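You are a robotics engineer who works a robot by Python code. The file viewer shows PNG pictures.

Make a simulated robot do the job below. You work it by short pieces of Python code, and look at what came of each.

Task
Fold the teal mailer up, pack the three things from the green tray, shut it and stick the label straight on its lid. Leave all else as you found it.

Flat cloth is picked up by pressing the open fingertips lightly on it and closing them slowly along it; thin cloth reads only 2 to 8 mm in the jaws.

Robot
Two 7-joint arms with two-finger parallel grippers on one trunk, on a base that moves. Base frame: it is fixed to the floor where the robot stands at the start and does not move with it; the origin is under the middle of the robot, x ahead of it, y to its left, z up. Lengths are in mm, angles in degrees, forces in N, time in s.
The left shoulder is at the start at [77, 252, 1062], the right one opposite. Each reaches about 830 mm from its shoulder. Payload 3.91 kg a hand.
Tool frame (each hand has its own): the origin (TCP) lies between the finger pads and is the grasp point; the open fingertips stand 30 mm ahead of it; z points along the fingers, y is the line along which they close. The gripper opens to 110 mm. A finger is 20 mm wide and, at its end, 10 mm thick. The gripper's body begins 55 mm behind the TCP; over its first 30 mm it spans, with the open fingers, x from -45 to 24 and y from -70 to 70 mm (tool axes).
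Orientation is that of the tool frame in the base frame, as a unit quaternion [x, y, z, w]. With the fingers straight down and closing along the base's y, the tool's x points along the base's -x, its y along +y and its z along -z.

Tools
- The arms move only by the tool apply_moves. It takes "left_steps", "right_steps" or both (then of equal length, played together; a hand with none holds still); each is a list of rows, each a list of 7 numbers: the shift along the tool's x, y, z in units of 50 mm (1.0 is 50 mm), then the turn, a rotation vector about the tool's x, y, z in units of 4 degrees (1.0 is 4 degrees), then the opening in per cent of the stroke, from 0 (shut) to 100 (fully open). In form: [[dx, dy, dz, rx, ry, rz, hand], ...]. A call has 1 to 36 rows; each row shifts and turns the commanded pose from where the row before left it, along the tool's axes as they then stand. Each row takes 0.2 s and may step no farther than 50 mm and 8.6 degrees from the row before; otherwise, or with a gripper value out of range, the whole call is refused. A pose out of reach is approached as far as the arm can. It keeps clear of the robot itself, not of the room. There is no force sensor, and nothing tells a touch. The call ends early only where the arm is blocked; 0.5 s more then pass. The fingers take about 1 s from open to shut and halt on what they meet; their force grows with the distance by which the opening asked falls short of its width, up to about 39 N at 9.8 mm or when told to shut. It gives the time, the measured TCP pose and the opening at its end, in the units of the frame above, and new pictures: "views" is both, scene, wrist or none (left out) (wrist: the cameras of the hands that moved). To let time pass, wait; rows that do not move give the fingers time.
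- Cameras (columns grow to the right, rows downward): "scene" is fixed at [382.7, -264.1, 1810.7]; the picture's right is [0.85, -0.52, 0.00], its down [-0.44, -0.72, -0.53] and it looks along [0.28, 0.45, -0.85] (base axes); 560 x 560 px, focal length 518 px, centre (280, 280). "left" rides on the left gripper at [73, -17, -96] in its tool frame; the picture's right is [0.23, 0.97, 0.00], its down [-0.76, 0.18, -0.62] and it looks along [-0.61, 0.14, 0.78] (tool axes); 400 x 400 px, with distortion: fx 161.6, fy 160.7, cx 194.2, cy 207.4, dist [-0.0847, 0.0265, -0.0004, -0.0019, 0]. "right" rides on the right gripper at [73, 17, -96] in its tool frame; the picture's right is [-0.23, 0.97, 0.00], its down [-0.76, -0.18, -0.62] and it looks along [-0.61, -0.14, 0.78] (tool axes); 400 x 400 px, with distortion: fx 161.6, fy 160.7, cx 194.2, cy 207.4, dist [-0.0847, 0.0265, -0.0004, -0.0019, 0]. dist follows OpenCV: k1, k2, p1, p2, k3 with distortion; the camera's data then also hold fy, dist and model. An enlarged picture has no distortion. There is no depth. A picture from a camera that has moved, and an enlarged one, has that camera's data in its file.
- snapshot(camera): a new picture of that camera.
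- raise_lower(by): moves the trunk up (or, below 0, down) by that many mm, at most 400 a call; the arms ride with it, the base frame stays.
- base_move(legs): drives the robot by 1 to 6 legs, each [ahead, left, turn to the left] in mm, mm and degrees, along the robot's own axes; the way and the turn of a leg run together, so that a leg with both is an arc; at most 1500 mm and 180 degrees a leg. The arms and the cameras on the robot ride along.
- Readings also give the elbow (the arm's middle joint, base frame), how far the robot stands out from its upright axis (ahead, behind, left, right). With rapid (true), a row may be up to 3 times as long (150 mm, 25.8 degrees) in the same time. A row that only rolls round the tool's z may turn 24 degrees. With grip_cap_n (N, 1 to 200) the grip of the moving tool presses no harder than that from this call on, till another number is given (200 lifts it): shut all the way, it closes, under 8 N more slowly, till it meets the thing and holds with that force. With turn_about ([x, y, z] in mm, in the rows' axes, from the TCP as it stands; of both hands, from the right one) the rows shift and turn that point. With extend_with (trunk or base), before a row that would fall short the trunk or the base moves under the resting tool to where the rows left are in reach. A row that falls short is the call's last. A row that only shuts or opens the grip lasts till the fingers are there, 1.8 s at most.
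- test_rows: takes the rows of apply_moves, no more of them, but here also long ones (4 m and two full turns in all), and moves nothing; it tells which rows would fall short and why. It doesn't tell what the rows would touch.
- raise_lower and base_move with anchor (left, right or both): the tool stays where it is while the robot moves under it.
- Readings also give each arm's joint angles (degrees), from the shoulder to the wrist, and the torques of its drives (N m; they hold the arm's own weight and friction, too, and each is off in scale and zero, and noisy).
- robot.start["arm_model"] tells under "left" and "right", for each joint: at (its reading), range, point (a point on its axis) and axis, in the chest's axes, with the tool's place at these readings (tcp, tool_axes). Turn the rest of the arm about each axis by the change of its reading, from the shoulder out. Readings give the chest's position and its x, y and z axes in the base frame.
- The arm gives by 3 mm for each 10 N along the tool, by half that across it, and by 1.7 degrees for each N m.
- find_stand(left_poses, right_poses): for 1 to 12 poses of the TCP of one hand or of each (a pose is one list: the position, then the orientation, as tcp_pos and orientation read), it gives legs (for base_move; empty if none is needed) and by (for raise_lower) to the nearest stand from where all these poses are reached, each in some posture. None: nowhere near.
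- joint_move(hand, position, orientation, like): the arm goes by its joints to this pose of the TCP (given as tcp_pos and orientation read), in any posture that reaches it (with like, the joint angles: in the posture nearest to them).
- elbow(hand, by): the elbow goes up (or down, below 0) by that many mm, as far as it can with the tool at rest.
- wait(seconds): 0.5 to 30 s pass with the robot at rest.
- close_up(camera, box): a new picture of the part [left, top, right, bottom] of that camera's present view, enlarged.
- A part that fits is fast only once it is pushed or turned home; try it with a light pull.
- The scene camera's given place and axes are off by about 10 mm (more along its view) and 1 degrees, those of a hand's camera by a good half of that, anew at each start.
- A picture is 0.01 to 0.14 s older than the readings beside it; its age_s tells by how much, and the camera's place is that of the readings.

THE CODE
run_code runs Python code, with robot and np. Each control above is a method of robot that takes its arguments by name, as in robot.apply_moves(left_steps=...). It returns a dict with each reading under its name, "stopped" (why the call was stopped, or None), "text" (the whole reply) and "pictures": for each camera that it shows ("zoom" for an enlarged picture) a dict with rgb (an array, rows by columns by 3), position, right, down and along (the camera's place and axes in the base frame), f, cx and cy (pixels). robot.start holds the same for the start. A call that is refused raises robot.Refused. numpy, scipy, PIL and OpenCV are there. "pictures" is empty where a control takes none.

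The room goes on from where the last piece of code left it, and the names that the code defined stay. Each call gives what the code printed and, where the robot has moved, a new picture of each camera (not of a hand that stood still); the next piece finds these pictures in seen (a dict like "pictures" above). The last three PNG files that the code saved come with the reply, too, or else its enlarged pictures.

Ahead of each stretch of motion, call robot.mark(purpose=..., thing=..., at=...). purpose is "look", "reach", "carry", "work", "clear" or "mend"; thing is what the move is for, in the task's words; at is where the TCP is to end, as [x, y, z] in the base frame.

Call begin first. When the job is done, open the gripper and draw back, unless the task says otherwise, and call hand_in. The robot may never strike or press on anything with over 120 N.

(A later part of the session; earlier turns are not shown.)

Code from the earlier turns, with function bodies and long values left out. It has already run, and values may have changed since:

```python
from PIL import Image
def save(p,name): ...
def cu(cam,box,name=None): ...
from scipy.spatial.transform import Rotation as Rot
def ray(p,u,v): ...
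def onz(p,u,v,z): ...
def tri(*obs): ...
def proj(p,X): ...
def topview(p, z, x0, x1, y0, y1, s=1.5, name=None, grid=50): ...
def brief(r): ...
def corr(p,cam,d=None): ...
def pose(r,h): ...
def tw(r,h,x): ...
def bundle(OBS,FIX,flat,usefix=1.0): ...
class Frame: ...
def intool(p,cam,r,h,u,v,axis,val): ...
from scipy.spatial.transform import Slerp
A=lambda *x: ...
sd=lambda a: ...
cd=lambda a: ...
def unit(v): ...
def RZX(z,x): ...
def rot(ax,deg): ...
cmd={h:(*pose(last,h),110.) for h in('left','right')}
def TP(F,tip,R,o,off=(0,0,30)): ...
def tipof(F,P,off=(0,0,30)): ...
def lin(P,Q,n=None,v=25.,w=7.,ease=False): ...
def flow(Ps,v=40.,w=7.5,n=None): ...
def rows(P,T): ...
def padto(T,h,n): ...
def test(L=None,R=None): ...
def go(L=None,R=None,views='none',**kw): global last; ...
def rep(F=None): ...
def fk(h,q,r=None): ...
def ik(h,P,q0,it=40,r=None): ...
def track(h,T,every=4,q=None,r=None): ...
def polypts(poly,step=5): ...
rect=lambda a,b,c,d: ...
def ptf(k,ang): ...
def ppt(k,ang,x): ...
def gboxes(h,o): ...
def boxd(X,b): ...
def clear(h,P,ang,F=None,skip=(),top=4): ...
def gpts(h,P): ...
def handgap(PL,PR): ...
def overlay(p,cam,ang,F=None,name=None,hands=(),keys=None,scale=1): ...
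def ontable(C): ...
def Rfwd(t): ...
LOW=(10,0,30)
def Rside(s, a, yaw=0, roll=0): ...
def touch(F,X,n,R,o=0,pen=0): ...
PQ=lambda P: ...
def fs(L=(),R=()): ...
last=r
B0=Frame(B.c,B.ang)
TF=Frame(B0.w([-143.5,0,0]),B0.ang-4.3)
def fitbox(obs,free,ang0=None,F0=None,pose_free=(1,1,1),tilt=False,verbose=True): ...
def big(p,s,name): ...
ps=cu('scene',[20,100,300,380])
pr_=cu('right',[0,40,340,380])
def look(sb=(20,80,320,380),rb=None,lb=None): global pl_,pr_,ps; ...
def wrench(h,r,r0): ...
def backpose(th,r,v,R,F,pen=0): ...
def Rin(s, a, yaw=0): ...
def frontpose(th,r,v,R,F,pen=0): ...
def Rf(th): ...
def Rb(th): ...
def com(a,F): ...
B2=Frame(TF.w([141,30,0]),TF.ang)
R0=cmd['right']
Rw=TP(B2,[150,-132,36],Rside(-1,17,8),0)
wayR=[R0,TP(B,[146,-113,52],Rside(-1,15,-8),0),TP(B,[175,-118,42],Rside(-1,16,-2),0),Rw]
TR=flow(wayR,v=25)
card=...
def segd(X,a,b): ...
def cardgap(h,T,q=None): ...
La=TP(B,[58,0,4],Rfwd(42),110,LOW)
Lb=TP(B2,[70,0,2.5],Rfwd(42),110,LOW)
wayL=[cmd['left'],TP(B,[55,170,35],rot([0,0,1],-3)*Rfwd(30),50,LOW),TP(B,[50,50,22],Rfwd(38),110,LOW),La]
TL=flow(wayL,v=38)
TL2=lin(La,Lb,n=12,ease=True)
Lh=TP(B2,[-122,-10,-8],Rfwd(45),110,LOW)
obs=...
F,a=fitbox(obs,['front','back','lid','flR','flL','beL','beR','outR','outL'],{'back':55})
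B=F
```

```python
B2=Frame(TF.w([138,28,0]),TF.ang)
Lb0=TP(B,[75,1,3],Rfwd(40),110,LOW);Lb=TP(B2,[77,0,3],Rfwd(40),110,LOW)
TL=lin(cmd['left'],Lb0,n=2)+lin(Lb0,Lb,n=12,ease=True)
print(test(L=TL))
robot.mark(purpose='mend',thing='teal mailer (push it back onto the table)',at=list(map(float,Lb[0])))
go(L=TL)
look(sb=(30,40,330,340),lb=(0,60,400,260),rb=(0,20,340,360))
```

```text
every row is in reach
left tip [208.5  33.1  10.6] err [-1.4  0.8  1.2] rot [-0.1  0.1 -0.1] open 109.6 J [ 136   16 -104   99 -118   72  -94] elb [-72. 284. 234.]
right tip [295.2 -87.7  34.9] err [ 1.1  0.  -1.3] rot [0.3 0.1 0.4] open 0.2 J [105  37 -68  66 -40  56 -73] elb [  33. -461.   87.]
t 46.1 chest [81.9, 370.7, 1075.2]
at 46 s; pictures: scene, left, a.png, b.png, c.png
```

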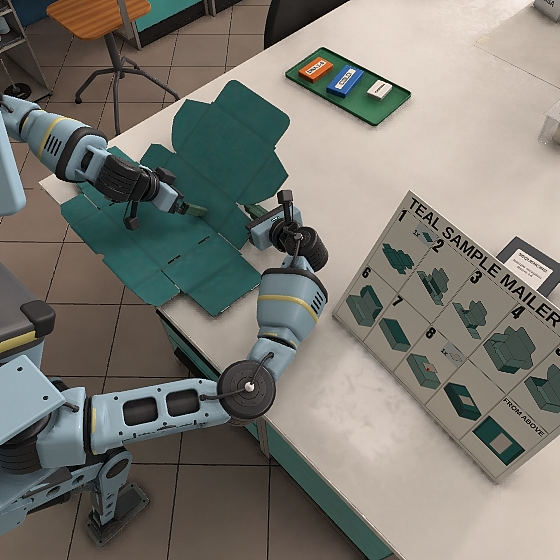

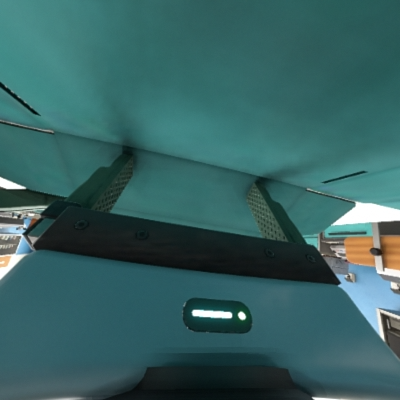

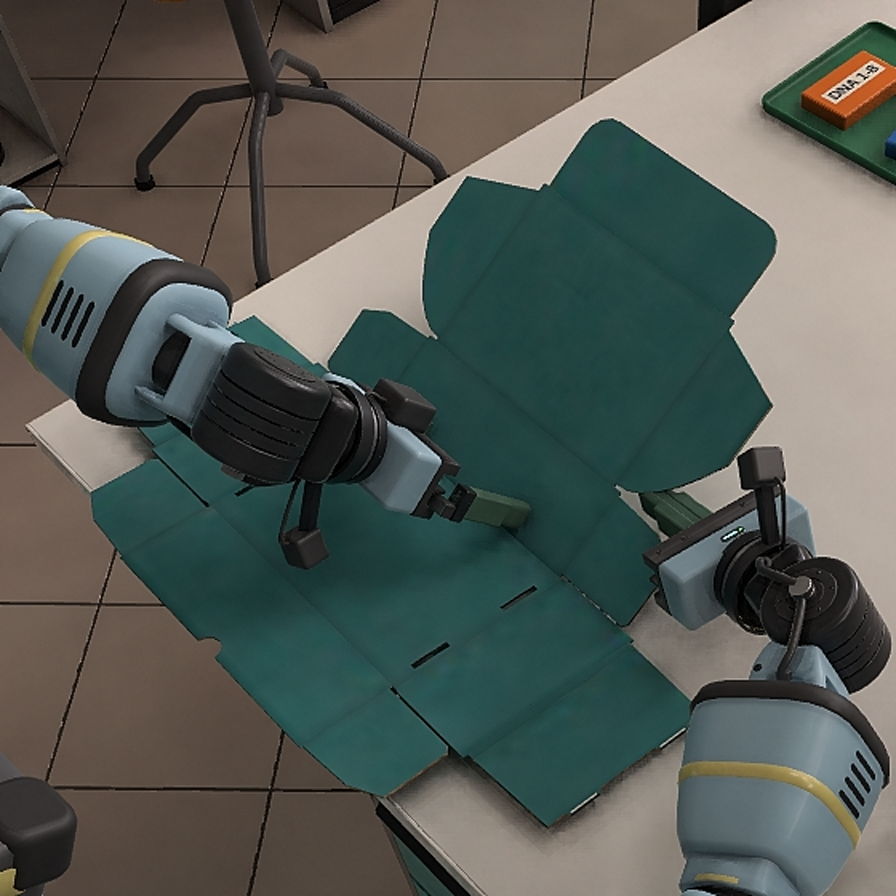

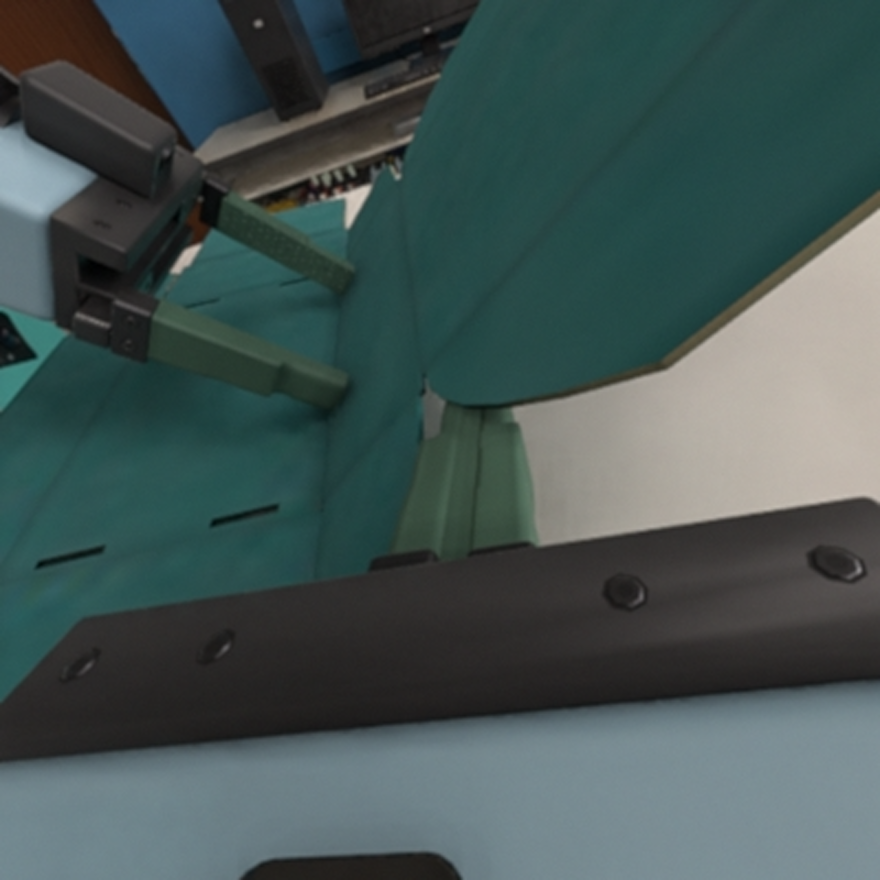

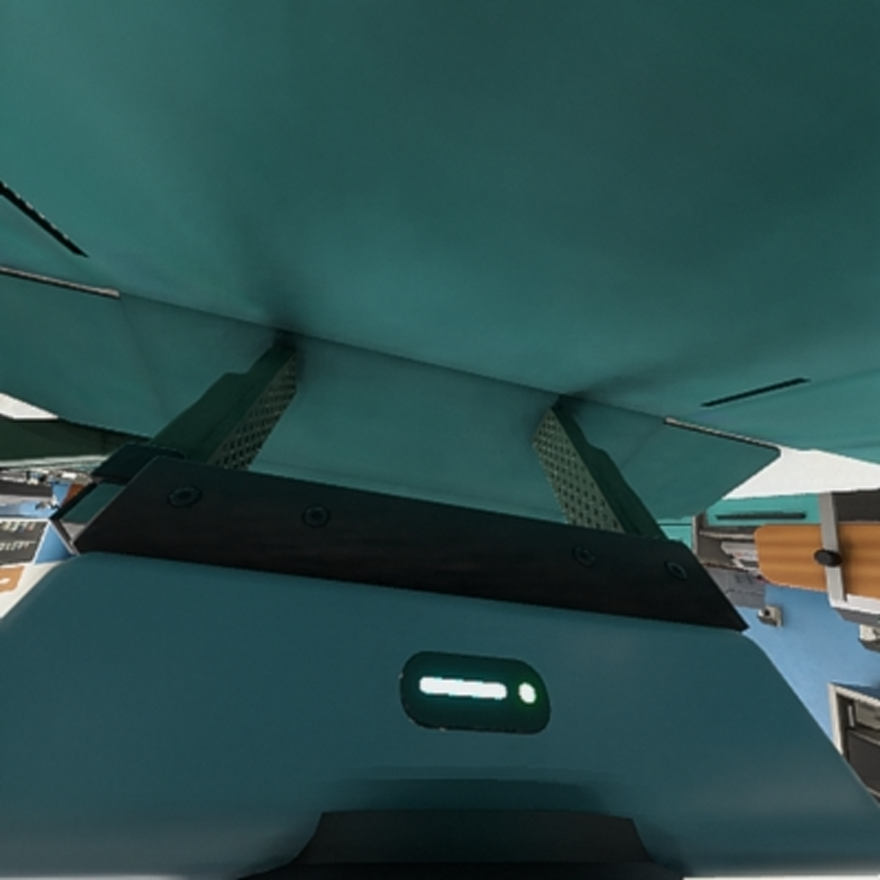

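```python
obs=[('scene',ps,1.6,{'A':(430,655),'B':(519,598),'E':(392,688),'F':(208,506),'G':(548,826),'N':(213,640),'K':(391,793),'K2':(354,789),'J':(91,493),'J2':(94,521),'Q':(772,406),'Q2':(732,465),'QL':(468,177),'TR':(733,321),'TL':(544,186),'U':(255,316),'S':(388,311),'S1':(362,310),'R':(633,641),'P0':(624,626),'L':(562,574)}),
('left',pl_,2.2,dict(D=(754,393),L=(119,293),M=(665,420))),('right',pr_,2.2,dict(A=(70,557),B=(245,515),Q2=(662,365),U=(344,201)))]
F,a=fitbox(obs,['front','back','lid','flR','flL','beL','beR'],{'back':40},F0=B2)
B=F;ANG=a
print(tipof(B,(*pose(last,'left'),0),LOW),tipof(B,(*pose(last,'right'),0)),clear('right',(*pose(last,'right'),0),a))
SK=[('tip','outL'),('tip','inL'),('tip','spL'),('tip','table'),('fing','table'),('fing','outL'),('fing','inL'),('fing','spL')]
for yaw,t,c in[(-45,35,(0,228)),(-40,35,(0,228)),(-55,30,(0,225)),(45,35,(0,228))]:
    P=TP(B,[*c,-9],rot([0,0,1],yaw)*Rfwd(t),110,LOW)
    q,e,_=ik('left',P,last['left_joint angles'])
    print(yaw,t,q.round(0),e,[tipof(B,P,(10,s*60,30)).round(0) for s in(1,-1)],min(clear('left',P,{'back':th},skip=SK,top=1)[0] for th in range(90,181,10)))
for a_ in(45,60):
    P=TP(B,[0,188,-9],Rside(1,a_),110,(-10,0,30));q,e,_=ik('left',P,last['left_joint angles'])
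    print(a_,q.round(0),e,min(clear('left',P,{'back':th},skip=SK,top=1)[0] for th in range(90,181,10)))
```

```text
s A 4.1; s B 0.7; s E 4.4; s F 7.7; s G 3.9; s N 3.5; s K 4.0; s K2 5.3; s J 2.7; s J2 2.3; s Q 1.2; s Q2 2.5; s QL 0.8; s TR 0.3; s TL 1.0; s U 1.1; s S 0.3; s S1 0.5; s R 3.1; s P0 0.6; s L 0.7; l D 0.5; l L 3.4; l M 3.5; r A 9.2; r B 2.5; r Q2 1.6; r U 1.6; 
frame in TF [131.7  27.8   0. ] yaw 0.16 dz,pitch,roll [-0. -0. -0.] {'back': 35.7, 'front': 11.2, 'lid': -5.1, 'flR': -1.6, 'flL': -1.3, 'beL': -1.9, 'beR': -1.2}
[82.    0.84  4.17] [ 159.82 -130.31   34.86] [(1.2, 'tip-1', 'flR'), (2.7, 'tip+1', 'flR'), (4.2, 'fing-1', 'beR'), (4.5, 'fing+1', 'flR')]
-45 35 [ 130.   66.  -97.  114.  -86.   54. -172.] 29.989146510761472 [array([ 42., 270.,  -9.]), array([-42., 186.,  -9.])] (8.9, 'fing-1', 'flL')
-40 35 [ 140.   65. -108.  116.  -88.   50. -172.] 4.757795410103072 [array([ 39., 274.,  -9.]), array([-39., 182.,  -9.])] (4.7, 'body', 'flL')
-55 30 [ 118.   62.  -80.  108.  -83.   67. -172.] 66.21476583653043 [array([ 49., 259.,  -9.]), array([-49., 191.,  -9.])] (8.6, 'fing-1', 'flL')
45 35 [ 140.   41. -108.  116. -113.   93.  -64.] 9.133829210399176e-06 [array([-42., 270.,  -9.]), array([ 42., 186.,  -9.])] (-29.2, 'wrist', 'flL')
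45 [116.  56. -83.  92. -53.  70. -65.] 6.017125214338818e-06 (-6.4, 'tip-1', 'beL')
60 [123.  52. -86.  95. -66.  75. -54.] 2.999508173851896e-05 (-17.2, 'cam', 'flL')
at 46 s; pictures: none, as the robot has not moved
```

```python
SLOW=(-10,0,30)
Lh=TP(B,[0,206,-9],Rside(1,45),110,SLOW)
L0=cmd['left']
wayL=[L0,TP(B,[55,15,22],Rfwd(40),110,LOW),TP(B,[15,130,52],Slerp([0,1],Rot.concatenate([Rfwd(40),Rside(1,45)]))(0.55),110),TP(B,[0,206,12],Rside(1,45),110,SLOW)]
TL=flow(wayL,v=35,w=8.2)
print(len(TL),[clear('left',P,{'back':47},top=1)[0] for P in TL]);print(test(L=TL+[Lh]));track('left',TL,4)
print(min(clear('left',Lh,{'back':th},skip=SK,top=1)[0] for th in range(40,181,10)))
```

```text
19 [(16.2, 'tip+1', 'base'), (22.3, 'tip+1', 'base'), (23.3, 'tip+1', 'base'), (24.0, 'tip+1', 'base'), (25.0, 'tip+1', 'base'), (25.9, 'tip+1', 'outL'), (27.0, 'tip+1', 'outL'), (28.3, 'tip+1', 'outL'), (29.9, 'tip+1', 'outL'), (30.9, 'tip+1', 'outL'), (30.6, 'tip+1', 'outL'), (29.8, 'tip+1', 'outL'), (28.2, 'tip+1', 'outL'), (26.1, 'tip+1', 'outL'), (23.4, 'tip+1', 'outL'), (20.6, 'tip+1', 'spL'), (17.7, 'tip+1', 'inL'), (14.8, 'tip+1', 'inL'), (12.1, 'tip+1', 'inL')]
every row is in reach
l 0 [ 138.   19. -104.  104. -118.   74.  -92.] err 0.0 elbow [-161.  299.  245.] wrist [-70.   9. 191.]
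l 4 [ 139.   28.  -97.  107. -103.   77.  -85.] err 0.0 elbow [-182.  348.  246.] wrist [-67.  62. 235.]
l 8 [136.  39. -92. 102. -85.  78. -81.] err 0.0 elbow [-211.  401.  228.] wrist [-33. 150. 259.]
l 12 [131.  48. -88.  97. -69.  77. -74.] err 0.0 elbow [-241.  440.  202.] wrist [ -8. 244. 248.]
l 16 [124.  55. -87.  92. -55.  74. -69.] err 0.0 elbow [-271.  468.  172.] wrist [  1. 324. 202.]
l 18 [121.  57. -86.  90. -50.  72. -67.] err 0.0 elbow [-283.  476.  160.] wrist [  0. 354. 175.]
(4.4, 'tip-1', 'beL')
at 46 s; pictures: scene
```

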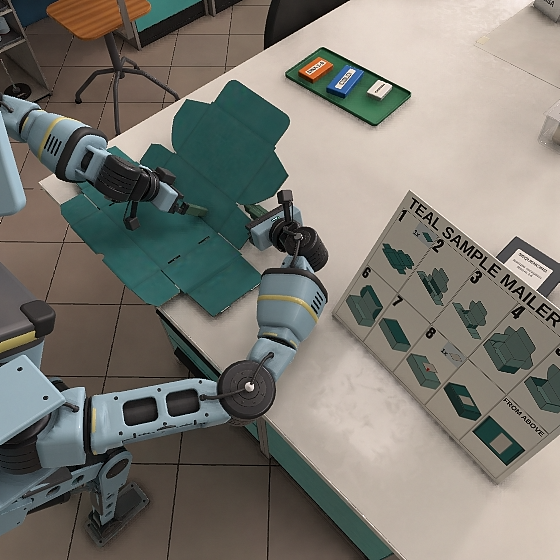

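```python
Lh=TP(B,[-2,209,-9],Rside(1,45),110,SLOW)
wayL[-1]=TP(B,[-2,209,12],Rside(1,45),110,SLOW);TL=flow(wayL,v=35,w=8.2)
robot.mark(purpose='reach',thing='left side panel of the teal mailer (hold it down)',at=list(map(float,Lh[0])))
go(L=TL+lin(TL[-1],Lh,n=4))
look(sb=(30,40,330,340),lb=(0,0,400,300),rb=(0,20,340,360))
```

```text
left tip [ -0.9 202.6   6.7] err [1.1 0.9 8.4] rot [-0.7 -0.  -0.1] open 109.6 J [121  58 -87  90 -49  71 -69] elb [-284.  482.  152.]
right tip [ 159.2 -131.8   35.9] err [ 0.4 -1.6 -0.2] rot [0.2 0.  0.3] open 0.2 J [105  38 -68  66 -40  56 -73] elb [-151. -468.   86.]
t 51.1 chest [82.1, 370.2, 1071.3]
at 51 s; pictures: scene, left, a.png, b.png, c.png
```

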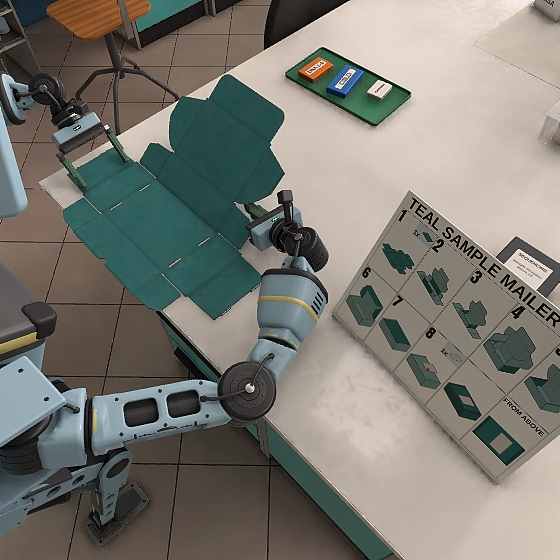

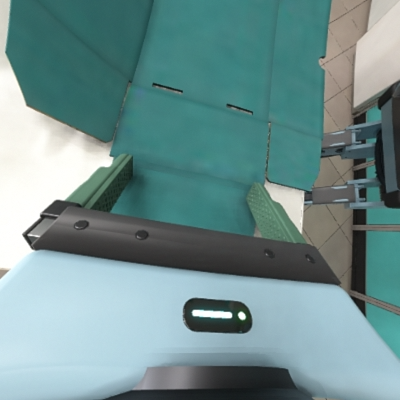

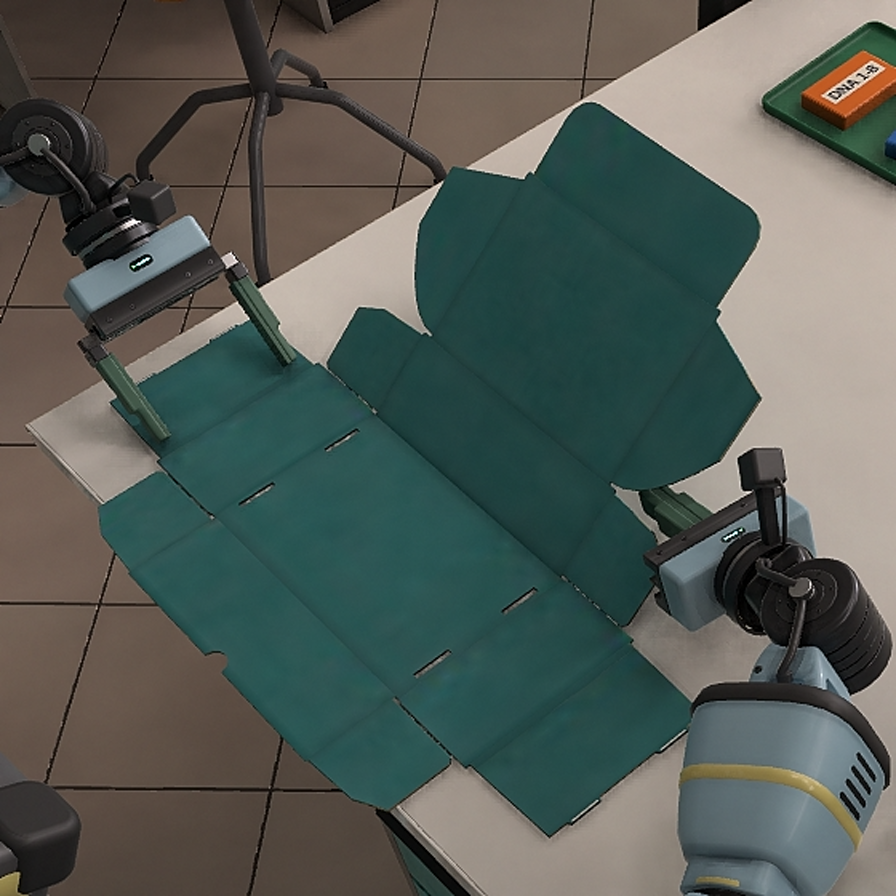

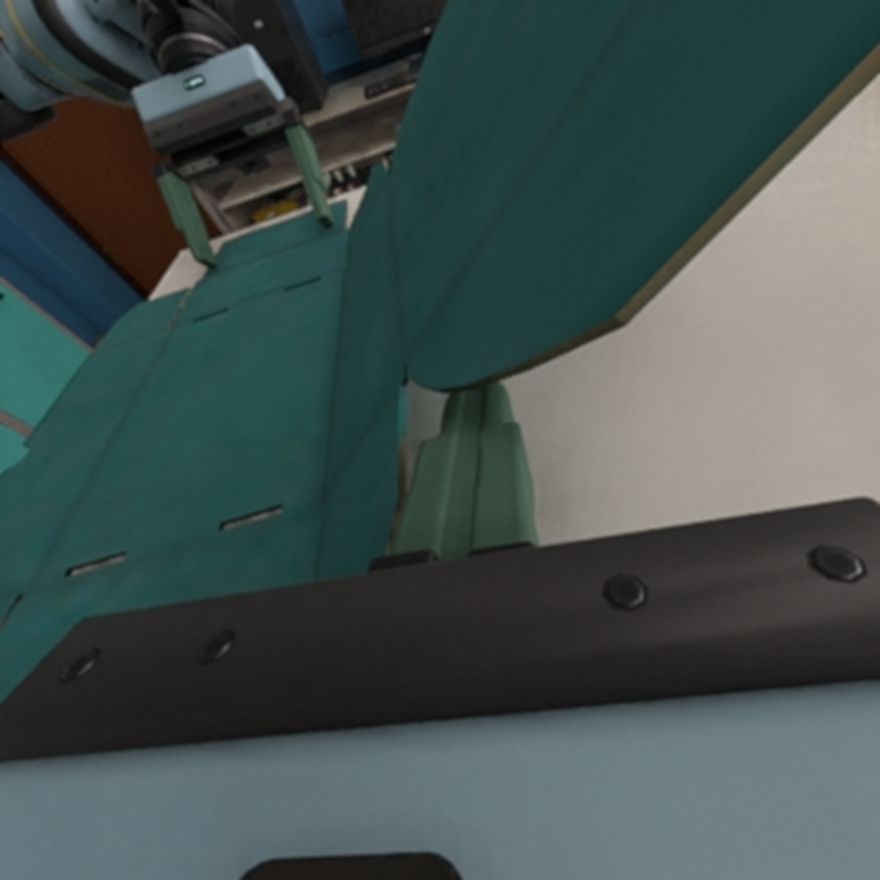

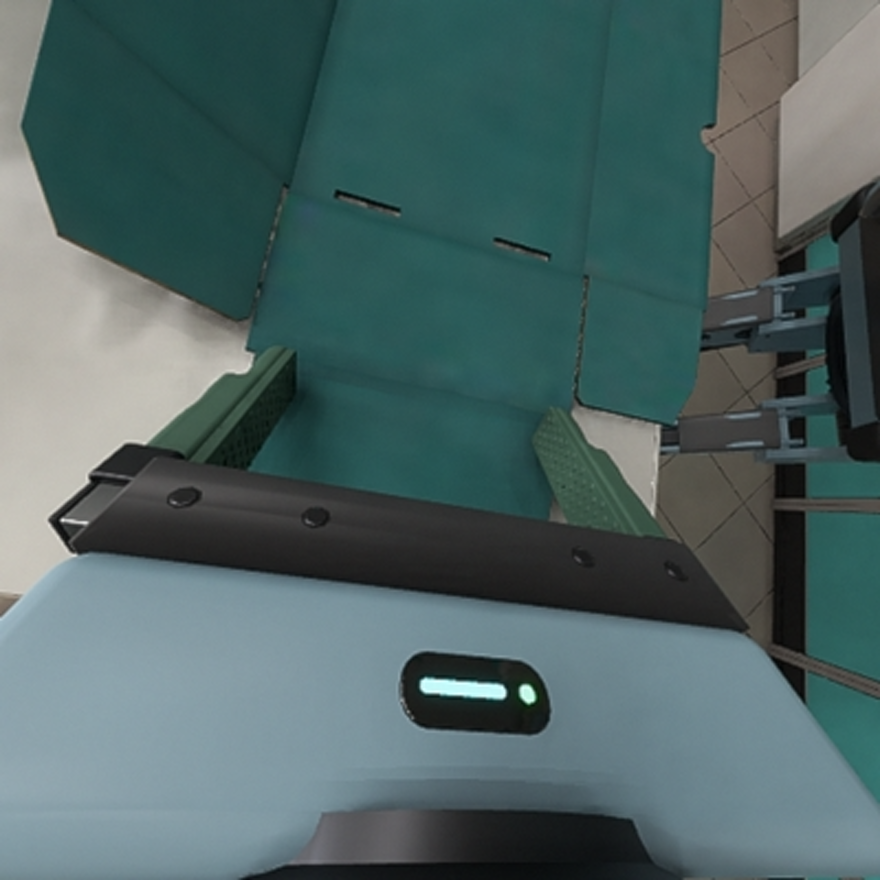

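```python
obs=[('scene',ps,1.6,{'A':(433,663),'B':(519,601),'C':(257,493),'D':(342,439),'E':(395,699),'F':(213,518),'G':(549,836),'N':(220,655),'K':(392,810),'K2':(354,803),'J':(99,504),'J2':(101,533),'Q':(761,398),'Q2':(722,459),'QL':(453,166),'TR':(719,312),'TL':(531,174),'S':(384,309),'S1':(359,307),'R':(633,641),'P0':(625,627),'L':(562,575),'M':(375,412),'I2':(319,363),'I':(159,462)}),
('left',pl_,2.2,dict(D=(367,203),C=(522,249),M=(287,186),F=(586,276),S1=(58,235),S=(22,125),I2=(247,350))),('right',pr_,2.2,dict(A=(96,564),B=(252,517),Q2=(620,320)))]
F,a=fitbox(obs,['front','back','lid','flR','flL','beL','beR'],{'back':40})
B=F;ANG=a
def Rb(th): return Rside(-1,np.interp(th,[40,70,125,155,178],[18,15,15,18,28]),np.interp(th,[40,70,125,155],[4,-3,-5,-10]))
ths=[38,46,56,67,79,91,103,114,124,133,141,148,153,157,159]
T1=[backpose(th,67,np.interp(th,[38,50],[-120,-109]),Rb(th),B,1) for th in ths]
for th,P in zip(ths,T1): print(th,tipof(B,P).round(0),clear('right',P,{'back':max(th,a['back'])},skip=[('tip','back'),('tip','lid'),('tip','beR')],top=3))
print(test(R=T1),cardgap('right',T1))
```

```text
s A 1.6; s B 1.4; s C 0.3; s D 0.4; s E 3.2; s F 2.3; s G 2.1; s N 2.0; s K 3.3; s K2 4.5; s J 2.0; s J2 1.1; s Q 0.8; s Q2 1.1; s QL 0.2; s TR 1.0; s TL 0.4; s S 0.4; s S1 0.6; s R 2.1; s P0 0.4; s L 0.5; s M 1.9; s I2 1.1; s I 2.6; l D 2.8; l C 2.9; l M 1.1; l F 2.5; l S1 1.6; l S 0.4; l I2 1.9; r A 2.2; r B 2.1; r Q2 0.3; 
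frame in TF [131.9  27.1   0. ] yaw -0.04 dz,pitch,roll [ 0. -0. -0.] {'back': 39.7, 'front': -1.5, 'lid': -2.2, 'flR': 0.1, 'flL': 1.2, 'beL': -0.6, 'beR': -1.8}
38 [ 137. -120.   29.] [(-8.5, 'fing-1', 'beR'), (0.4, 'car-1', 'beR'), (1.9, 'fing+1', 'beR')]
46 [ 133. -113.   37.] [(-8.4, 'fing-1', 'beR'), (0.5, 'car-1', 'beR'), (3.4, 'fing+1', 'beR')]
56 [ 125. -109.   46.] [(-8.2, 'fing-1', 'beR'), (0.5, 'car-1', 'beR'), (5.1, 'tip-1', 'flR')]
67 [ 115. -109.   55.] [(-5.1, 'fing-1', 'beR'), (2.2, 'car-1', 'beR'), (4.5, 'tip-1', 'flR')]
79 [ 101. -109.   62.] [(-3.8, 'fing-1', 'beR'), (2.7, 'tip-1', 'flR'), (4.8, 'car-1', 'beR')]
91 [  85. -109.   66.] [(-3.9, 'fing-1', 'beR'), (1.1, 'tip-1', 'flR'), (3.7, 'fing-1', 'flR')]
103 [  73. -109.   67.] [(-1.3, 'fing-1', 'beR'), (3.1, 'tip-1', 'flR'), (3.2, 'fing-1', 'flR')]
114 [  61. -109.   65.] [(0.4, 'fing-1', 'beR'), (5.9, 'tip-1', 'flR'), (6.9, 'fing-1', 'flR')]
124 [  50. -109.   62.] [(1.0, 'fing-1', 'beR'), (7.4, 'tip-1', 'flR'), (10.2, 'fing-1', 'flR')]
133 [  41. -109.   57.] [(2.5, 'fing-1', 'beR'), (7.8, 'tip-1', 'flR'), (12.6, 'fing-1', 'flR')]
141 [  33. -109.   52.] [(4.2, 'fing-1', 'beR'), (7.8, 'tip-1', 'flR'), (13.5, 'fing+1', 'beR')]
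148 [  26. -109.   46.] [(5.6, 'fing-1', 'beR'), (7.5, 'tip-1', 'flR'), (13.2, 'fing+1', 'beR')]
153 [  22. -109.   41.] [(6.4, 'fing-1', 'beR'), (7.1, 'tip-1', 'flR'), (12.9, 'fing+1', 'beR')]
157 [  19. -109.   36.] [(6.7, 'tip-1', 'flR'), (7.3, 'fing-1', 'beR'), (12.7, 'fing+1', 'beR')]
159 [  18. -109.   34.] [(6.4, 'tip-1', 'flR'), (7.9, 'fing-1', 'beR'), (12.7, 'fing+1', 'beR')]
every row is in reach [52, 59, 62, 63, 67, 69, 71, 73, 76, 78, 81, 82, 83, 85, 87]
at 51 s; pictures: scene
```

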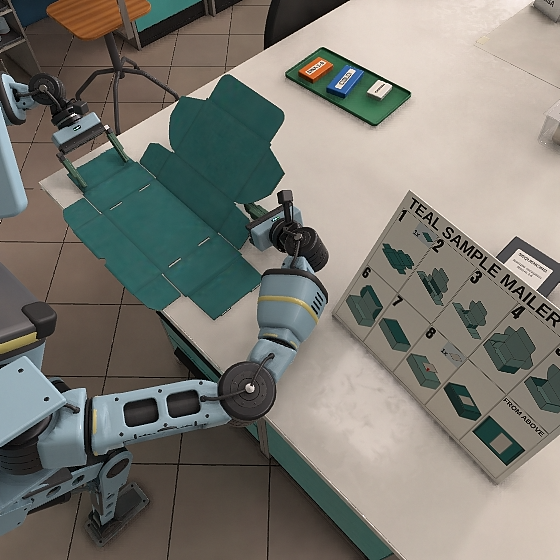

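```python
pA=cu('scene',(160,60,300,200))
last=robot.wait(seconds=8)
pB=cu('scene',(160,60,300,200))
Image.fromarray(np.concatenate([pA['rgb'],pB['rgb']],1).astype(np.uint8)).save('a.png')
d=np.abs(pA['rgb'].astype(int)-pB['rgb'].astype(int)).sum(2);Image.fromarray(np.clip(d*2,0,255).astype(np.uint8)).save('b.png')
```

```text
at 59 s; pictures: scene, a.png, b.png
```

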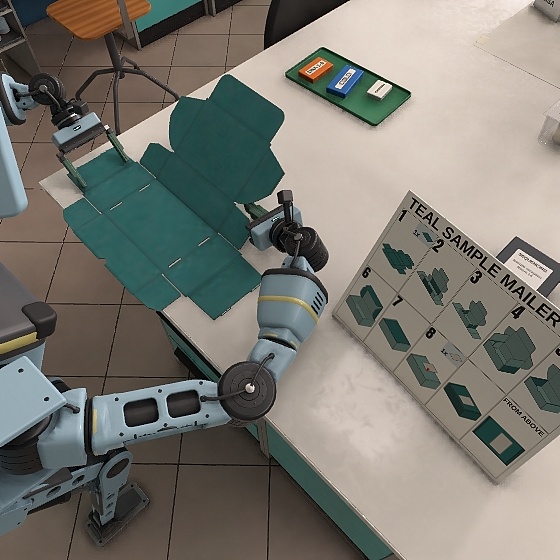

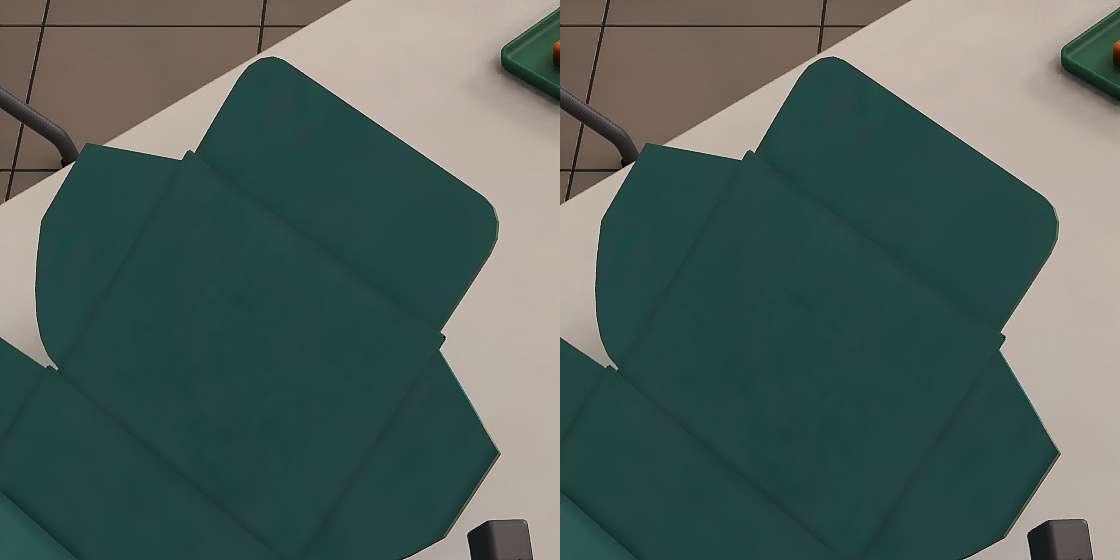

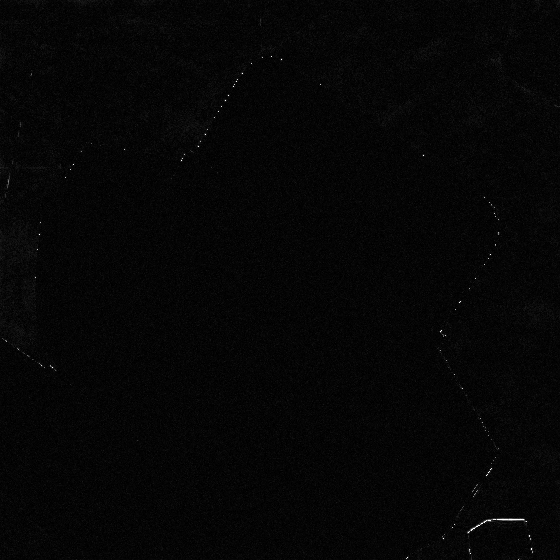

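```python
ths=[38,47,58,70,83,96,109,122,134,145,155,163,169,173,175]
T1=[backpose(th,np.interp(th,[140,175],[67,64]),np.interp(th,[38,50,140,175],[-120,-109,-109,-108]),Rb(th),B,1) for th in ths]
for th,P in list(zip(ths,T1))[-6:]: print(th,tipof(B,P).round(0),clear('right',P,{'back':th},skip=[('tip','back'),('tip','lid'),('tip','beR')],top=3))
print(test(R=T1))
robot.mark(purpose='work',thing='back wall of the teal mailer (crease it flat)',at=list(map(float,T1[-1][0])))
HIST=[]
go(R=T1[:10]);HIST.append(last);print(last['right_joint torques'])
look(sb=(30,80,330,380),lb=(0,0,400,300))
```

```text
145 [  29. -109.   48.] [(4.9, 'fing-1', 'beR'), (7.9, 'tip-1', 'flR'), (13.3, 'fing+1', 'beR')]
155 [  22. -109.   38.] [(6.5, 'fing-1', 'beR'), (7.9, 'tip-1', 'flR'), (12.8, 'fing+1', 'beR')]
163 [  17. -108.   29.] [(7.6, 'tip-1', 'flR'), (8.4, 'fing-1', 'beR'), (12.8, 'fing+1', 'beR')]
169 [  15. -108.   22.] [(7.3, 'tip-1', 'flR'), (9.8, 'fing-1', 'beR'), (12.1, 'body2', 'inR')]
173 [  14. -108.   17.] [(7.1, 'tip-1', 'flR'), (7.8, 'tip+1', 'base'), (7.8, 'tip-1', 'base')]
175 [  13. -108.   14.] [(5.3, 'tip+1', 'base'), (5.3, 'tip-1', 'base'), (6.1, 'tip-1', 'outR')]
every row is in reach
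left tip [ -2.1 203.5   6.7] err [0.8 1.2 8.3] rot [-0.9 -0.1 -0.1] open 109.6 J [120  58 -87  90 -49  71 -69] elb [-286.  478.  152.]
right tip [  30.4 -108.2   51. ] err [1.1 0.5 2.8] rot [0.6 0.1 0.1] open 0.2 J [102  46 -68  90 -38  59 -71] elb [-177. -509.   80.]
t 61.6 chest [80.2, 371.6, 1071.8]
[15.54, 2.98, 6.48, 1.24, 0.35, 0.33, -0.07]
at 62 s; pictures: scene, right, a.png, c.png
```

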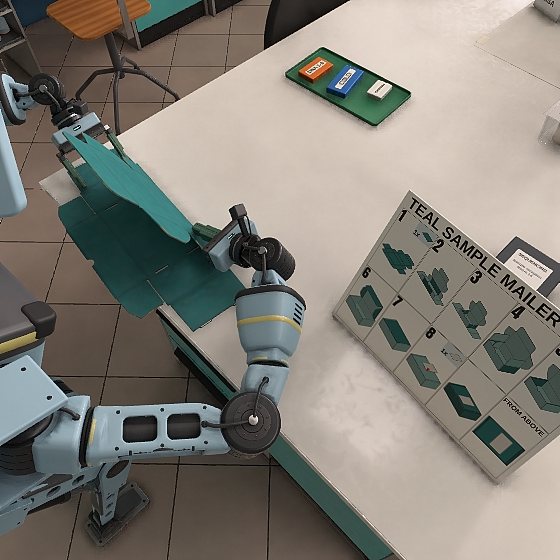

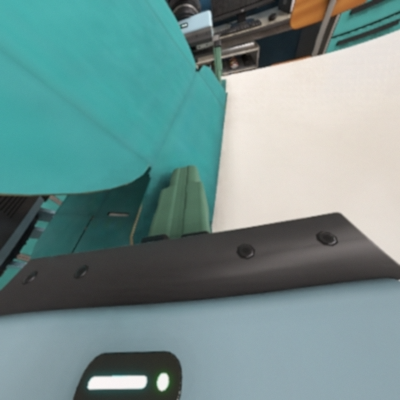

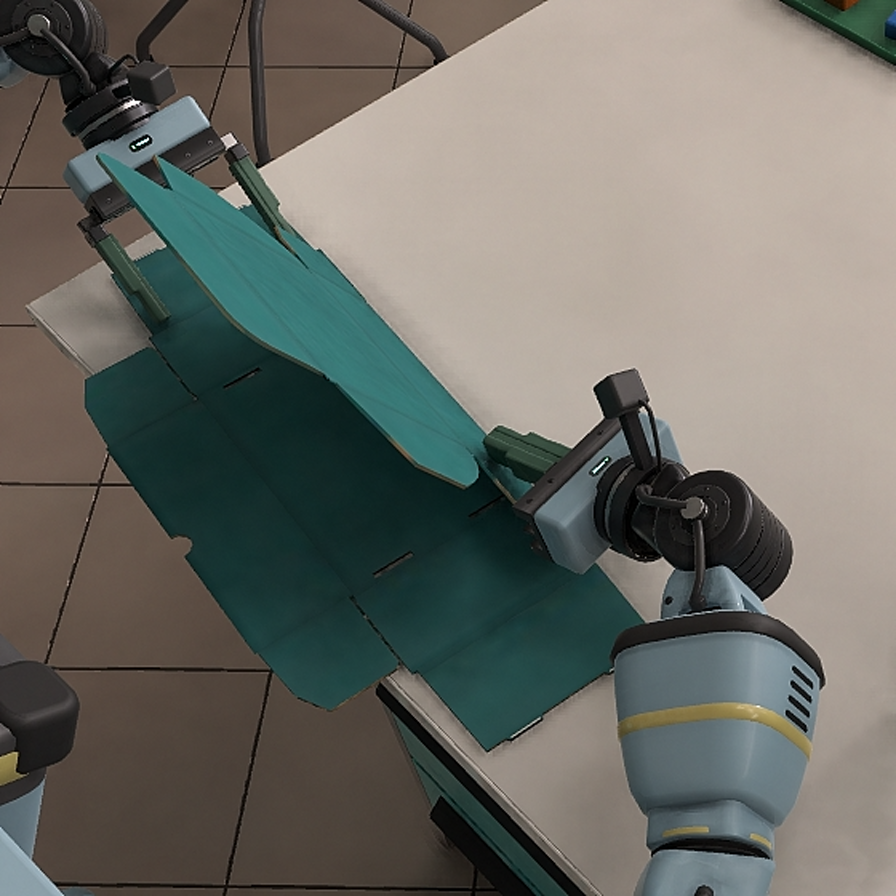

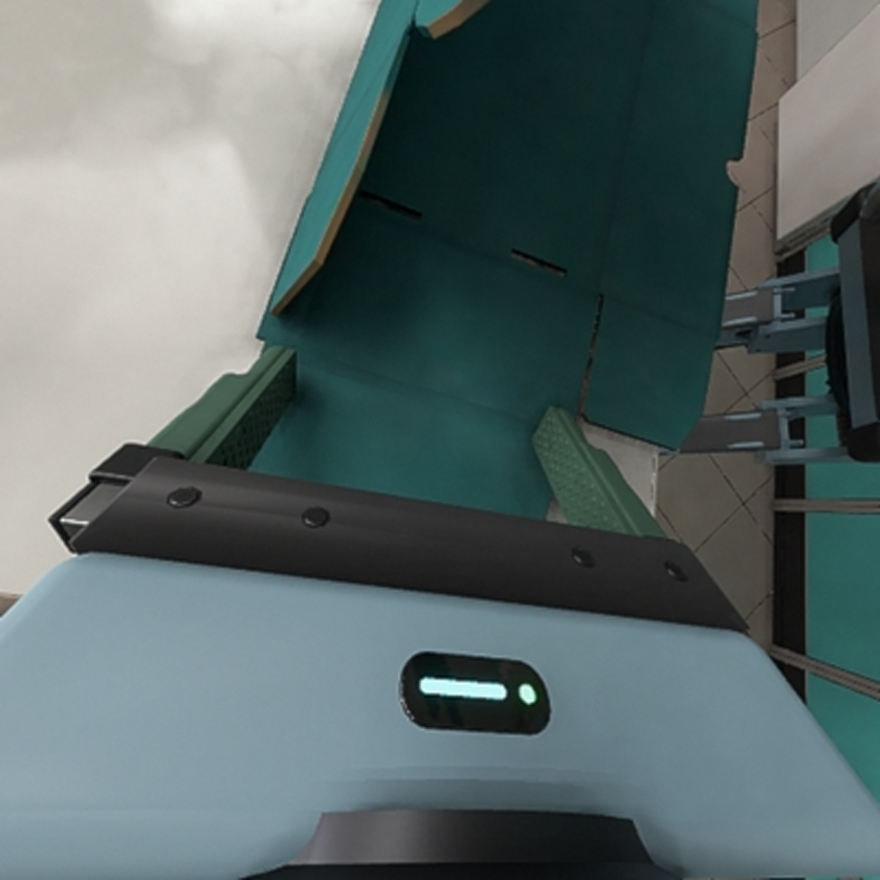

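```python
obs=[('scene',ps,1.6,{'A':(393,565),'C':(242,379),'E':(353,597),'F':(197,400),'G':(487,750),'N':(185,541),'K':(332,711),'K2':(298,700),'J':(85,378),'J2':(86,408),'Q':(416,465),'Q2':(464,489),'QL':(155,155),'TR':(327,377),'I2':(320,250),'I':(149,339),'S1':(277,229)}),
('left',pl_,2.2,dict(C=(539,263),F=(602,295),S1=(317,262),I2=(257,337),S0=(274,315),J=(680,450),N=(730,172)))]
F,a=fitbox(obs,['front','back','lid','flR','flL','beL'],{'back':125})
B=F;ANG=a
print(tipof(B,(*pose(last,'right'),0)),clear('right',(*pose(last,'right'),0),a))
print(tipof(B,(*pose(last,'left'),0),(-10,60,30)),tipof(B,(*pose(last,'left'),0),(-10,-60,30)))
```

```text
s A 1.8; s C 0.7; s E 2.8; s F 1.8; s G 1.4; s N 2.2; s K 1.5; s K2 3.0; s J 3.4; s J2 0.7; s Q 1.8; s Q2 1.7; s QL 1.3; s TR 0.4; s I2 1.1; s I 2.0; s S1 2.1; l C 4.4; l F 3.6; l S1 3.7; l I2 3.9; l S0 2.9; l J 2.6; l N 3.7; 
frame in TF [110.6  28.    0. ] yaw -5.25 dz,pitch,roll [0. 0. 0.] {'back': 120.3, 'front': -2.5, 'lid': -0.2, 'flR': 1.9, 'flL': -0.8, 'beL': -1.3}
[  61.47 -104.06   51.01] [(0.2, 'tip-1', 'back'), (1.6, 'tip-1', 'beR'), (5.2, 'fing-1', 'beR'), (8.5, 'tip+1', 'back')]
[-59.58 204.81  -0.51] [ 59.89 216.02  -0.38]
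at 62 s; pictures: none, as the robot has not moved
```

```python
L0=cmd['left'];Lh2=(L0[0]+A(0,0,-3),L0[1],110.)
ths=[128,136,144,152,160,166,171,174]
T1=[backpose(th,np.interp(th,[120,150,174],[53,53,57]),np.interp(th,[120,150],[-105,-108]),Rside(-1,np.interp(th,[120,155,175],[17,20,28]),-5),B,2) for th in ths]
for th,P in list(zip(ths,T1)): print(th,tipof(B,P).round(0),clear('right',P,{'back':th},skip=[('tip','back'),('tip','lid'),('tip','beR')],top=3),clear('left',(*pose(last,'left'),110),{'back':th},skip=SK,top=1))
print(test(R=T1))
go(L=lin(L0,Lh2,n=1),R=[cmd['right']]+T1);HIST.append(last);print(last['right_joint torques'])
look(sb=(0,100,300,400),lb=(0,0,400,300))
```

```text
128 [  54. -106.   48.] [(1.7, 'fing-1', 'beR'), (6.7, 'car-1', 'beR'), (9.5, 'body', 'beR')] [(14.8, 'tip-1', 'beL')]
136 [  47. -107.   45.] [(2.5, 'fing-1', 'beR'), (9.9, 'car-1', 'beR'), (11.2, 'body', 'beR')] [(14.4, 'tip-1', 'beL')]
144 [  41. -107.   40.] [(3.7, 'fing-1', 'beR'), (12.4, 'fing+1', 'beR'), (12.8, 'body', 'beR')] [(14.3, 'tip-1', 'beL')]
152 [  35. -108.   34.] [(5.3, 'fing-1', 'beR'), (11.9, 'fing+1', 'beR'), (14.0, 'body', 'beR')] [(14.8, 'tip-1', 'beL')]
160 [  29. -108.   28.] [(6.8, 'fing-1', 'beR'), (11.7, 'fing+1', 'beR'), (13.6, 'body2', 'inR')] [(16.0, 'tip-1', 'beL')]
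166 [  25. -108.   22.] [(8.4, 'fing-1', 'beR'), (11.8, 'fing+1', 'beR'), (13.2, 'tip+1', 'base')] [(17.3, 'tip-1', 'beL')]
171 [  22. -108.   17.] [(8.1, 'tip+1', 'base'), (8.1, 'tip-1', 'base'), (9.0, 'tip-1', 'outR')] [(14.7, 'tip+1', 'flL')]
174 [  20. -108.   14.] [(4.9, 'tip+1', 'base'), (4.9, 'tip-1', 'base'), (6.0, 'tip-1', 'outR')] [(13.3, 'tip+1', 'flL')]
every row is in reach
left tip [ -0.6 203.8   5.5] err [-0.8  1.7 10. ] rot [-1.2 -0.3  0.1] open 109.6 J [120  58 -87  90 -49  71 -69] elb [-307.  451.  152.]
right tip [  26.4 -106.9   34.7] err [ 5.5  0.5 19.8] rot [ 2.6 -1.1 -0.7] open 0.2 J [108  55 -77 108 -52  42 -54] elb [-131. -560.  113.]
t 63.6 chest [80.1, 369.7, 1071.9]
[-1.08, 2.34, -9.56, 3.41, -2.43, 5.98, -0.09]
at 66 s; pictures: scene, right, a.png, c.png
```

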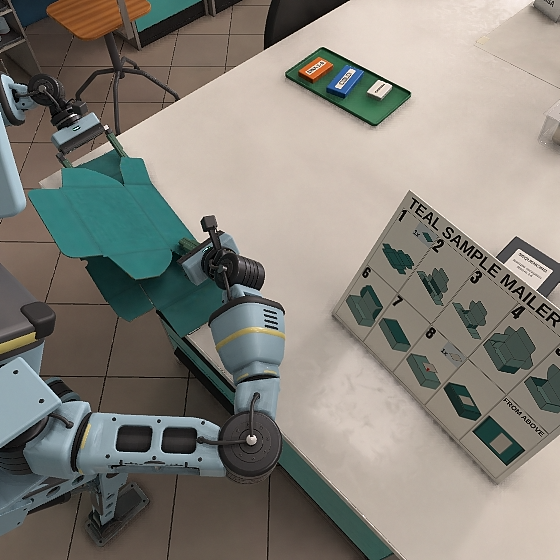

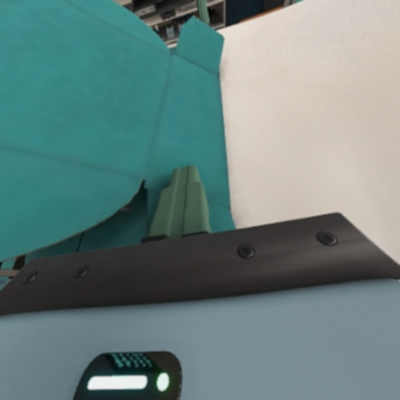

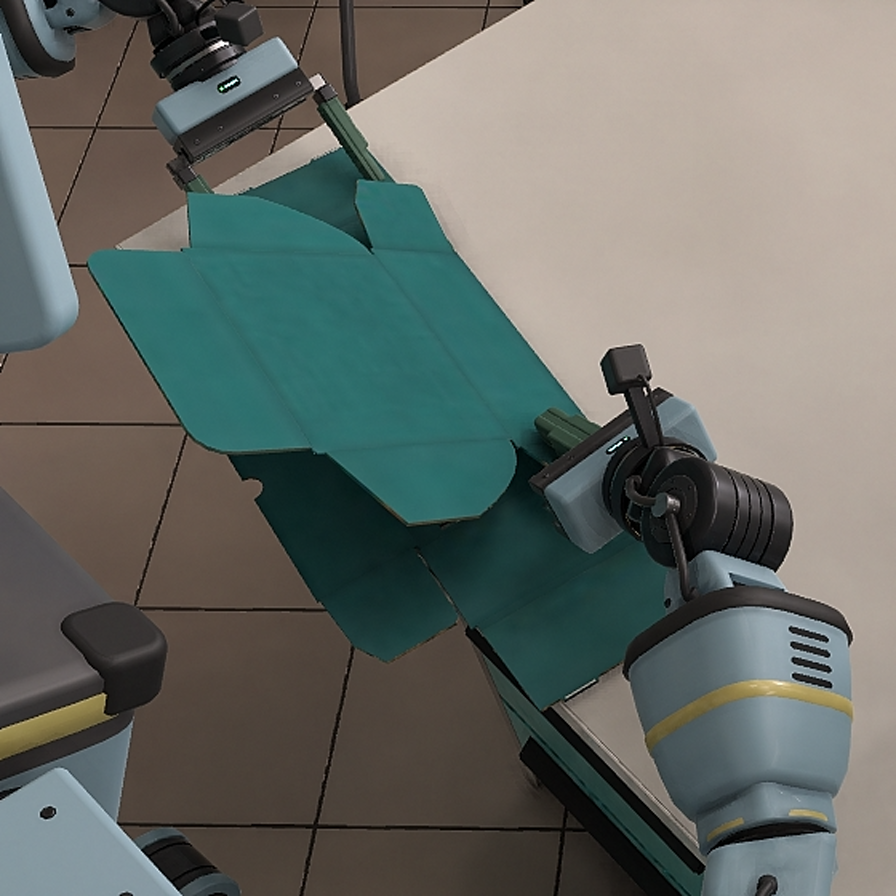

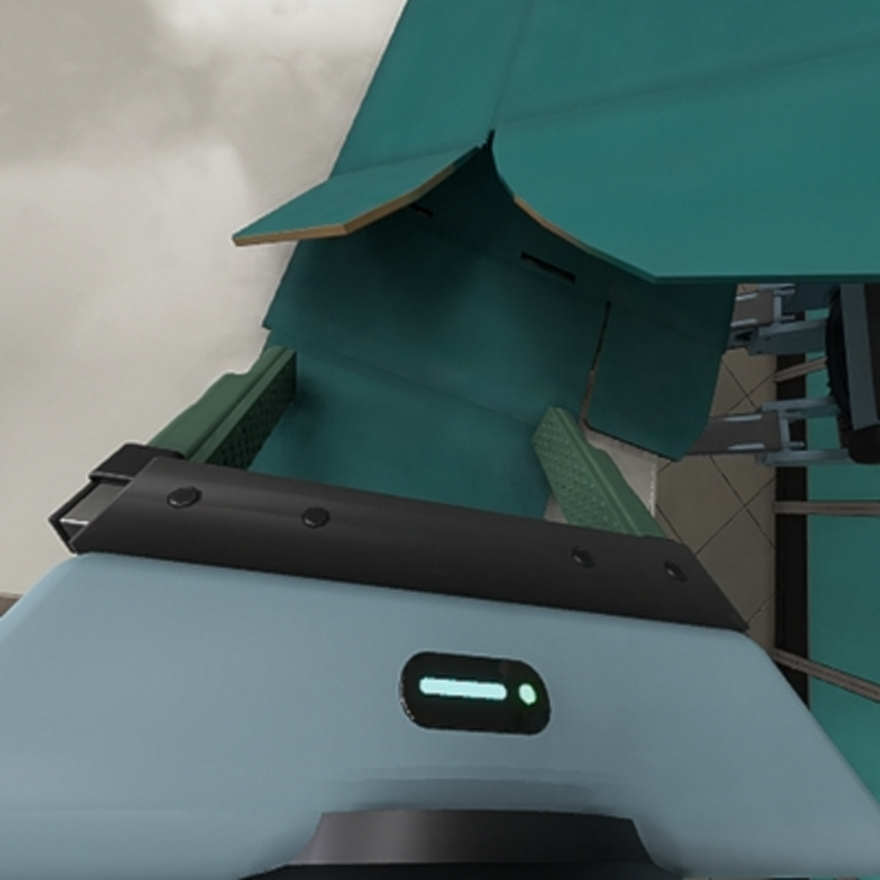

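```python
obs=[('scene',ps,1.6,{'E':(416,549),'G':(541,710),'N':(255,485),'K':(388,662),'K2':(355,650),'Q':(408,524),'Q2':(479,515),'QL':(188,193),'QL2':(252,196),'TR':(311,449),'TL':(183,251),'S1':(360,179),'S0':(417,185)}),
('left',pl_,2.2,dict(C=(548,266),F=(609,302),S1=(345,228),I2=(263,325),S0=(234,240),J=(679,460),QL2=(653,277)))]
F,a=fitbox(obs,['front','back','lid','flR','flL','beL'],{'back':143})
B=F;ANG=a
print(tipof(B,(*pose(last,'right'),0)),clear('right',(*pose(last,'right'),0),a))
ths=[150,140,130,120,110,100,90,80,70,60,50]
T2=[backpose(th,np.interp(th,[50,120,150],[62,54,50]),np.interp(th,[50,70,150],[-113,-108,-106]),Rside(-1,np.interp(th,[90,155],[15,22]),-5),B,0) for th in ths]
T2=lin(cmd['right'],T2[0],n=2)+T2[1:]
print(test(R=T2))
robot.mark(purpose='clear',thing='back wall of the teal mailer',at=list(map(float,T2[-1][0])))
go(R=T2[:9]);HIST.append(last);print(last['right_joint torques'])
look(sb=(20,40,320,340),lb=(0,0,400,300),rb=(0,20,340,360))
```

```text
s E 2.9; s G 1.8; s N 3.2; s K 0.8; s K2 3.0; s Q 1.9; s Q2 1.2; s QL 0.2; s QL2 3.4; s TR 2.7; s TL 0.9; s S1 2.7; s S0 7.5; l C 2.4; l F 2.0; l S1 4.5; l I2 2.6; l S0 2.8; l J 1.8; l QL2 3.2; 
frame in TF [99.  27.3  0. ] yaw -8.49 dz,pitch,roll [-0. -0.  0.] {'back': 148.0, 'front': -2.3, 'lid': -3.8, 'flR': -1.5, 'flL': -1.4, 'beL': -21.9}
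[  43.7  -102.76   34.67] [(-0.1, 'tip-1', 'back'), (2.1, 'tip-1', 'beR'), (5.3, 'tip+1', 'back'), (7.4, 'tip+1', 'beR')]
every row is in reach
left tip [ -0.7 205.6   5.5] err [-0.6  1.3 10. ] rot [-1.1 -0.4 -0.1] open 109.7 J [120  58 -87  90 -49  71 -69] elb [-322.  434.  152.]
right tip [  98.9 -107.3   54.6] err [-0.3  0.4  0.7] rot [-0.1 -0.1 -0. ] open 0.2 J [102  51 -69  96 -40  45 -66] elb [ -85. -552.   88.]
t 68.5 chest [80.5, 369.7, 1073.1]
[16.16, 2.94, 8.19, 1.02, 0.59, -0.3, -0.04]
at 69 s; pictures: scene, right, a.png, b.png, c.png
```

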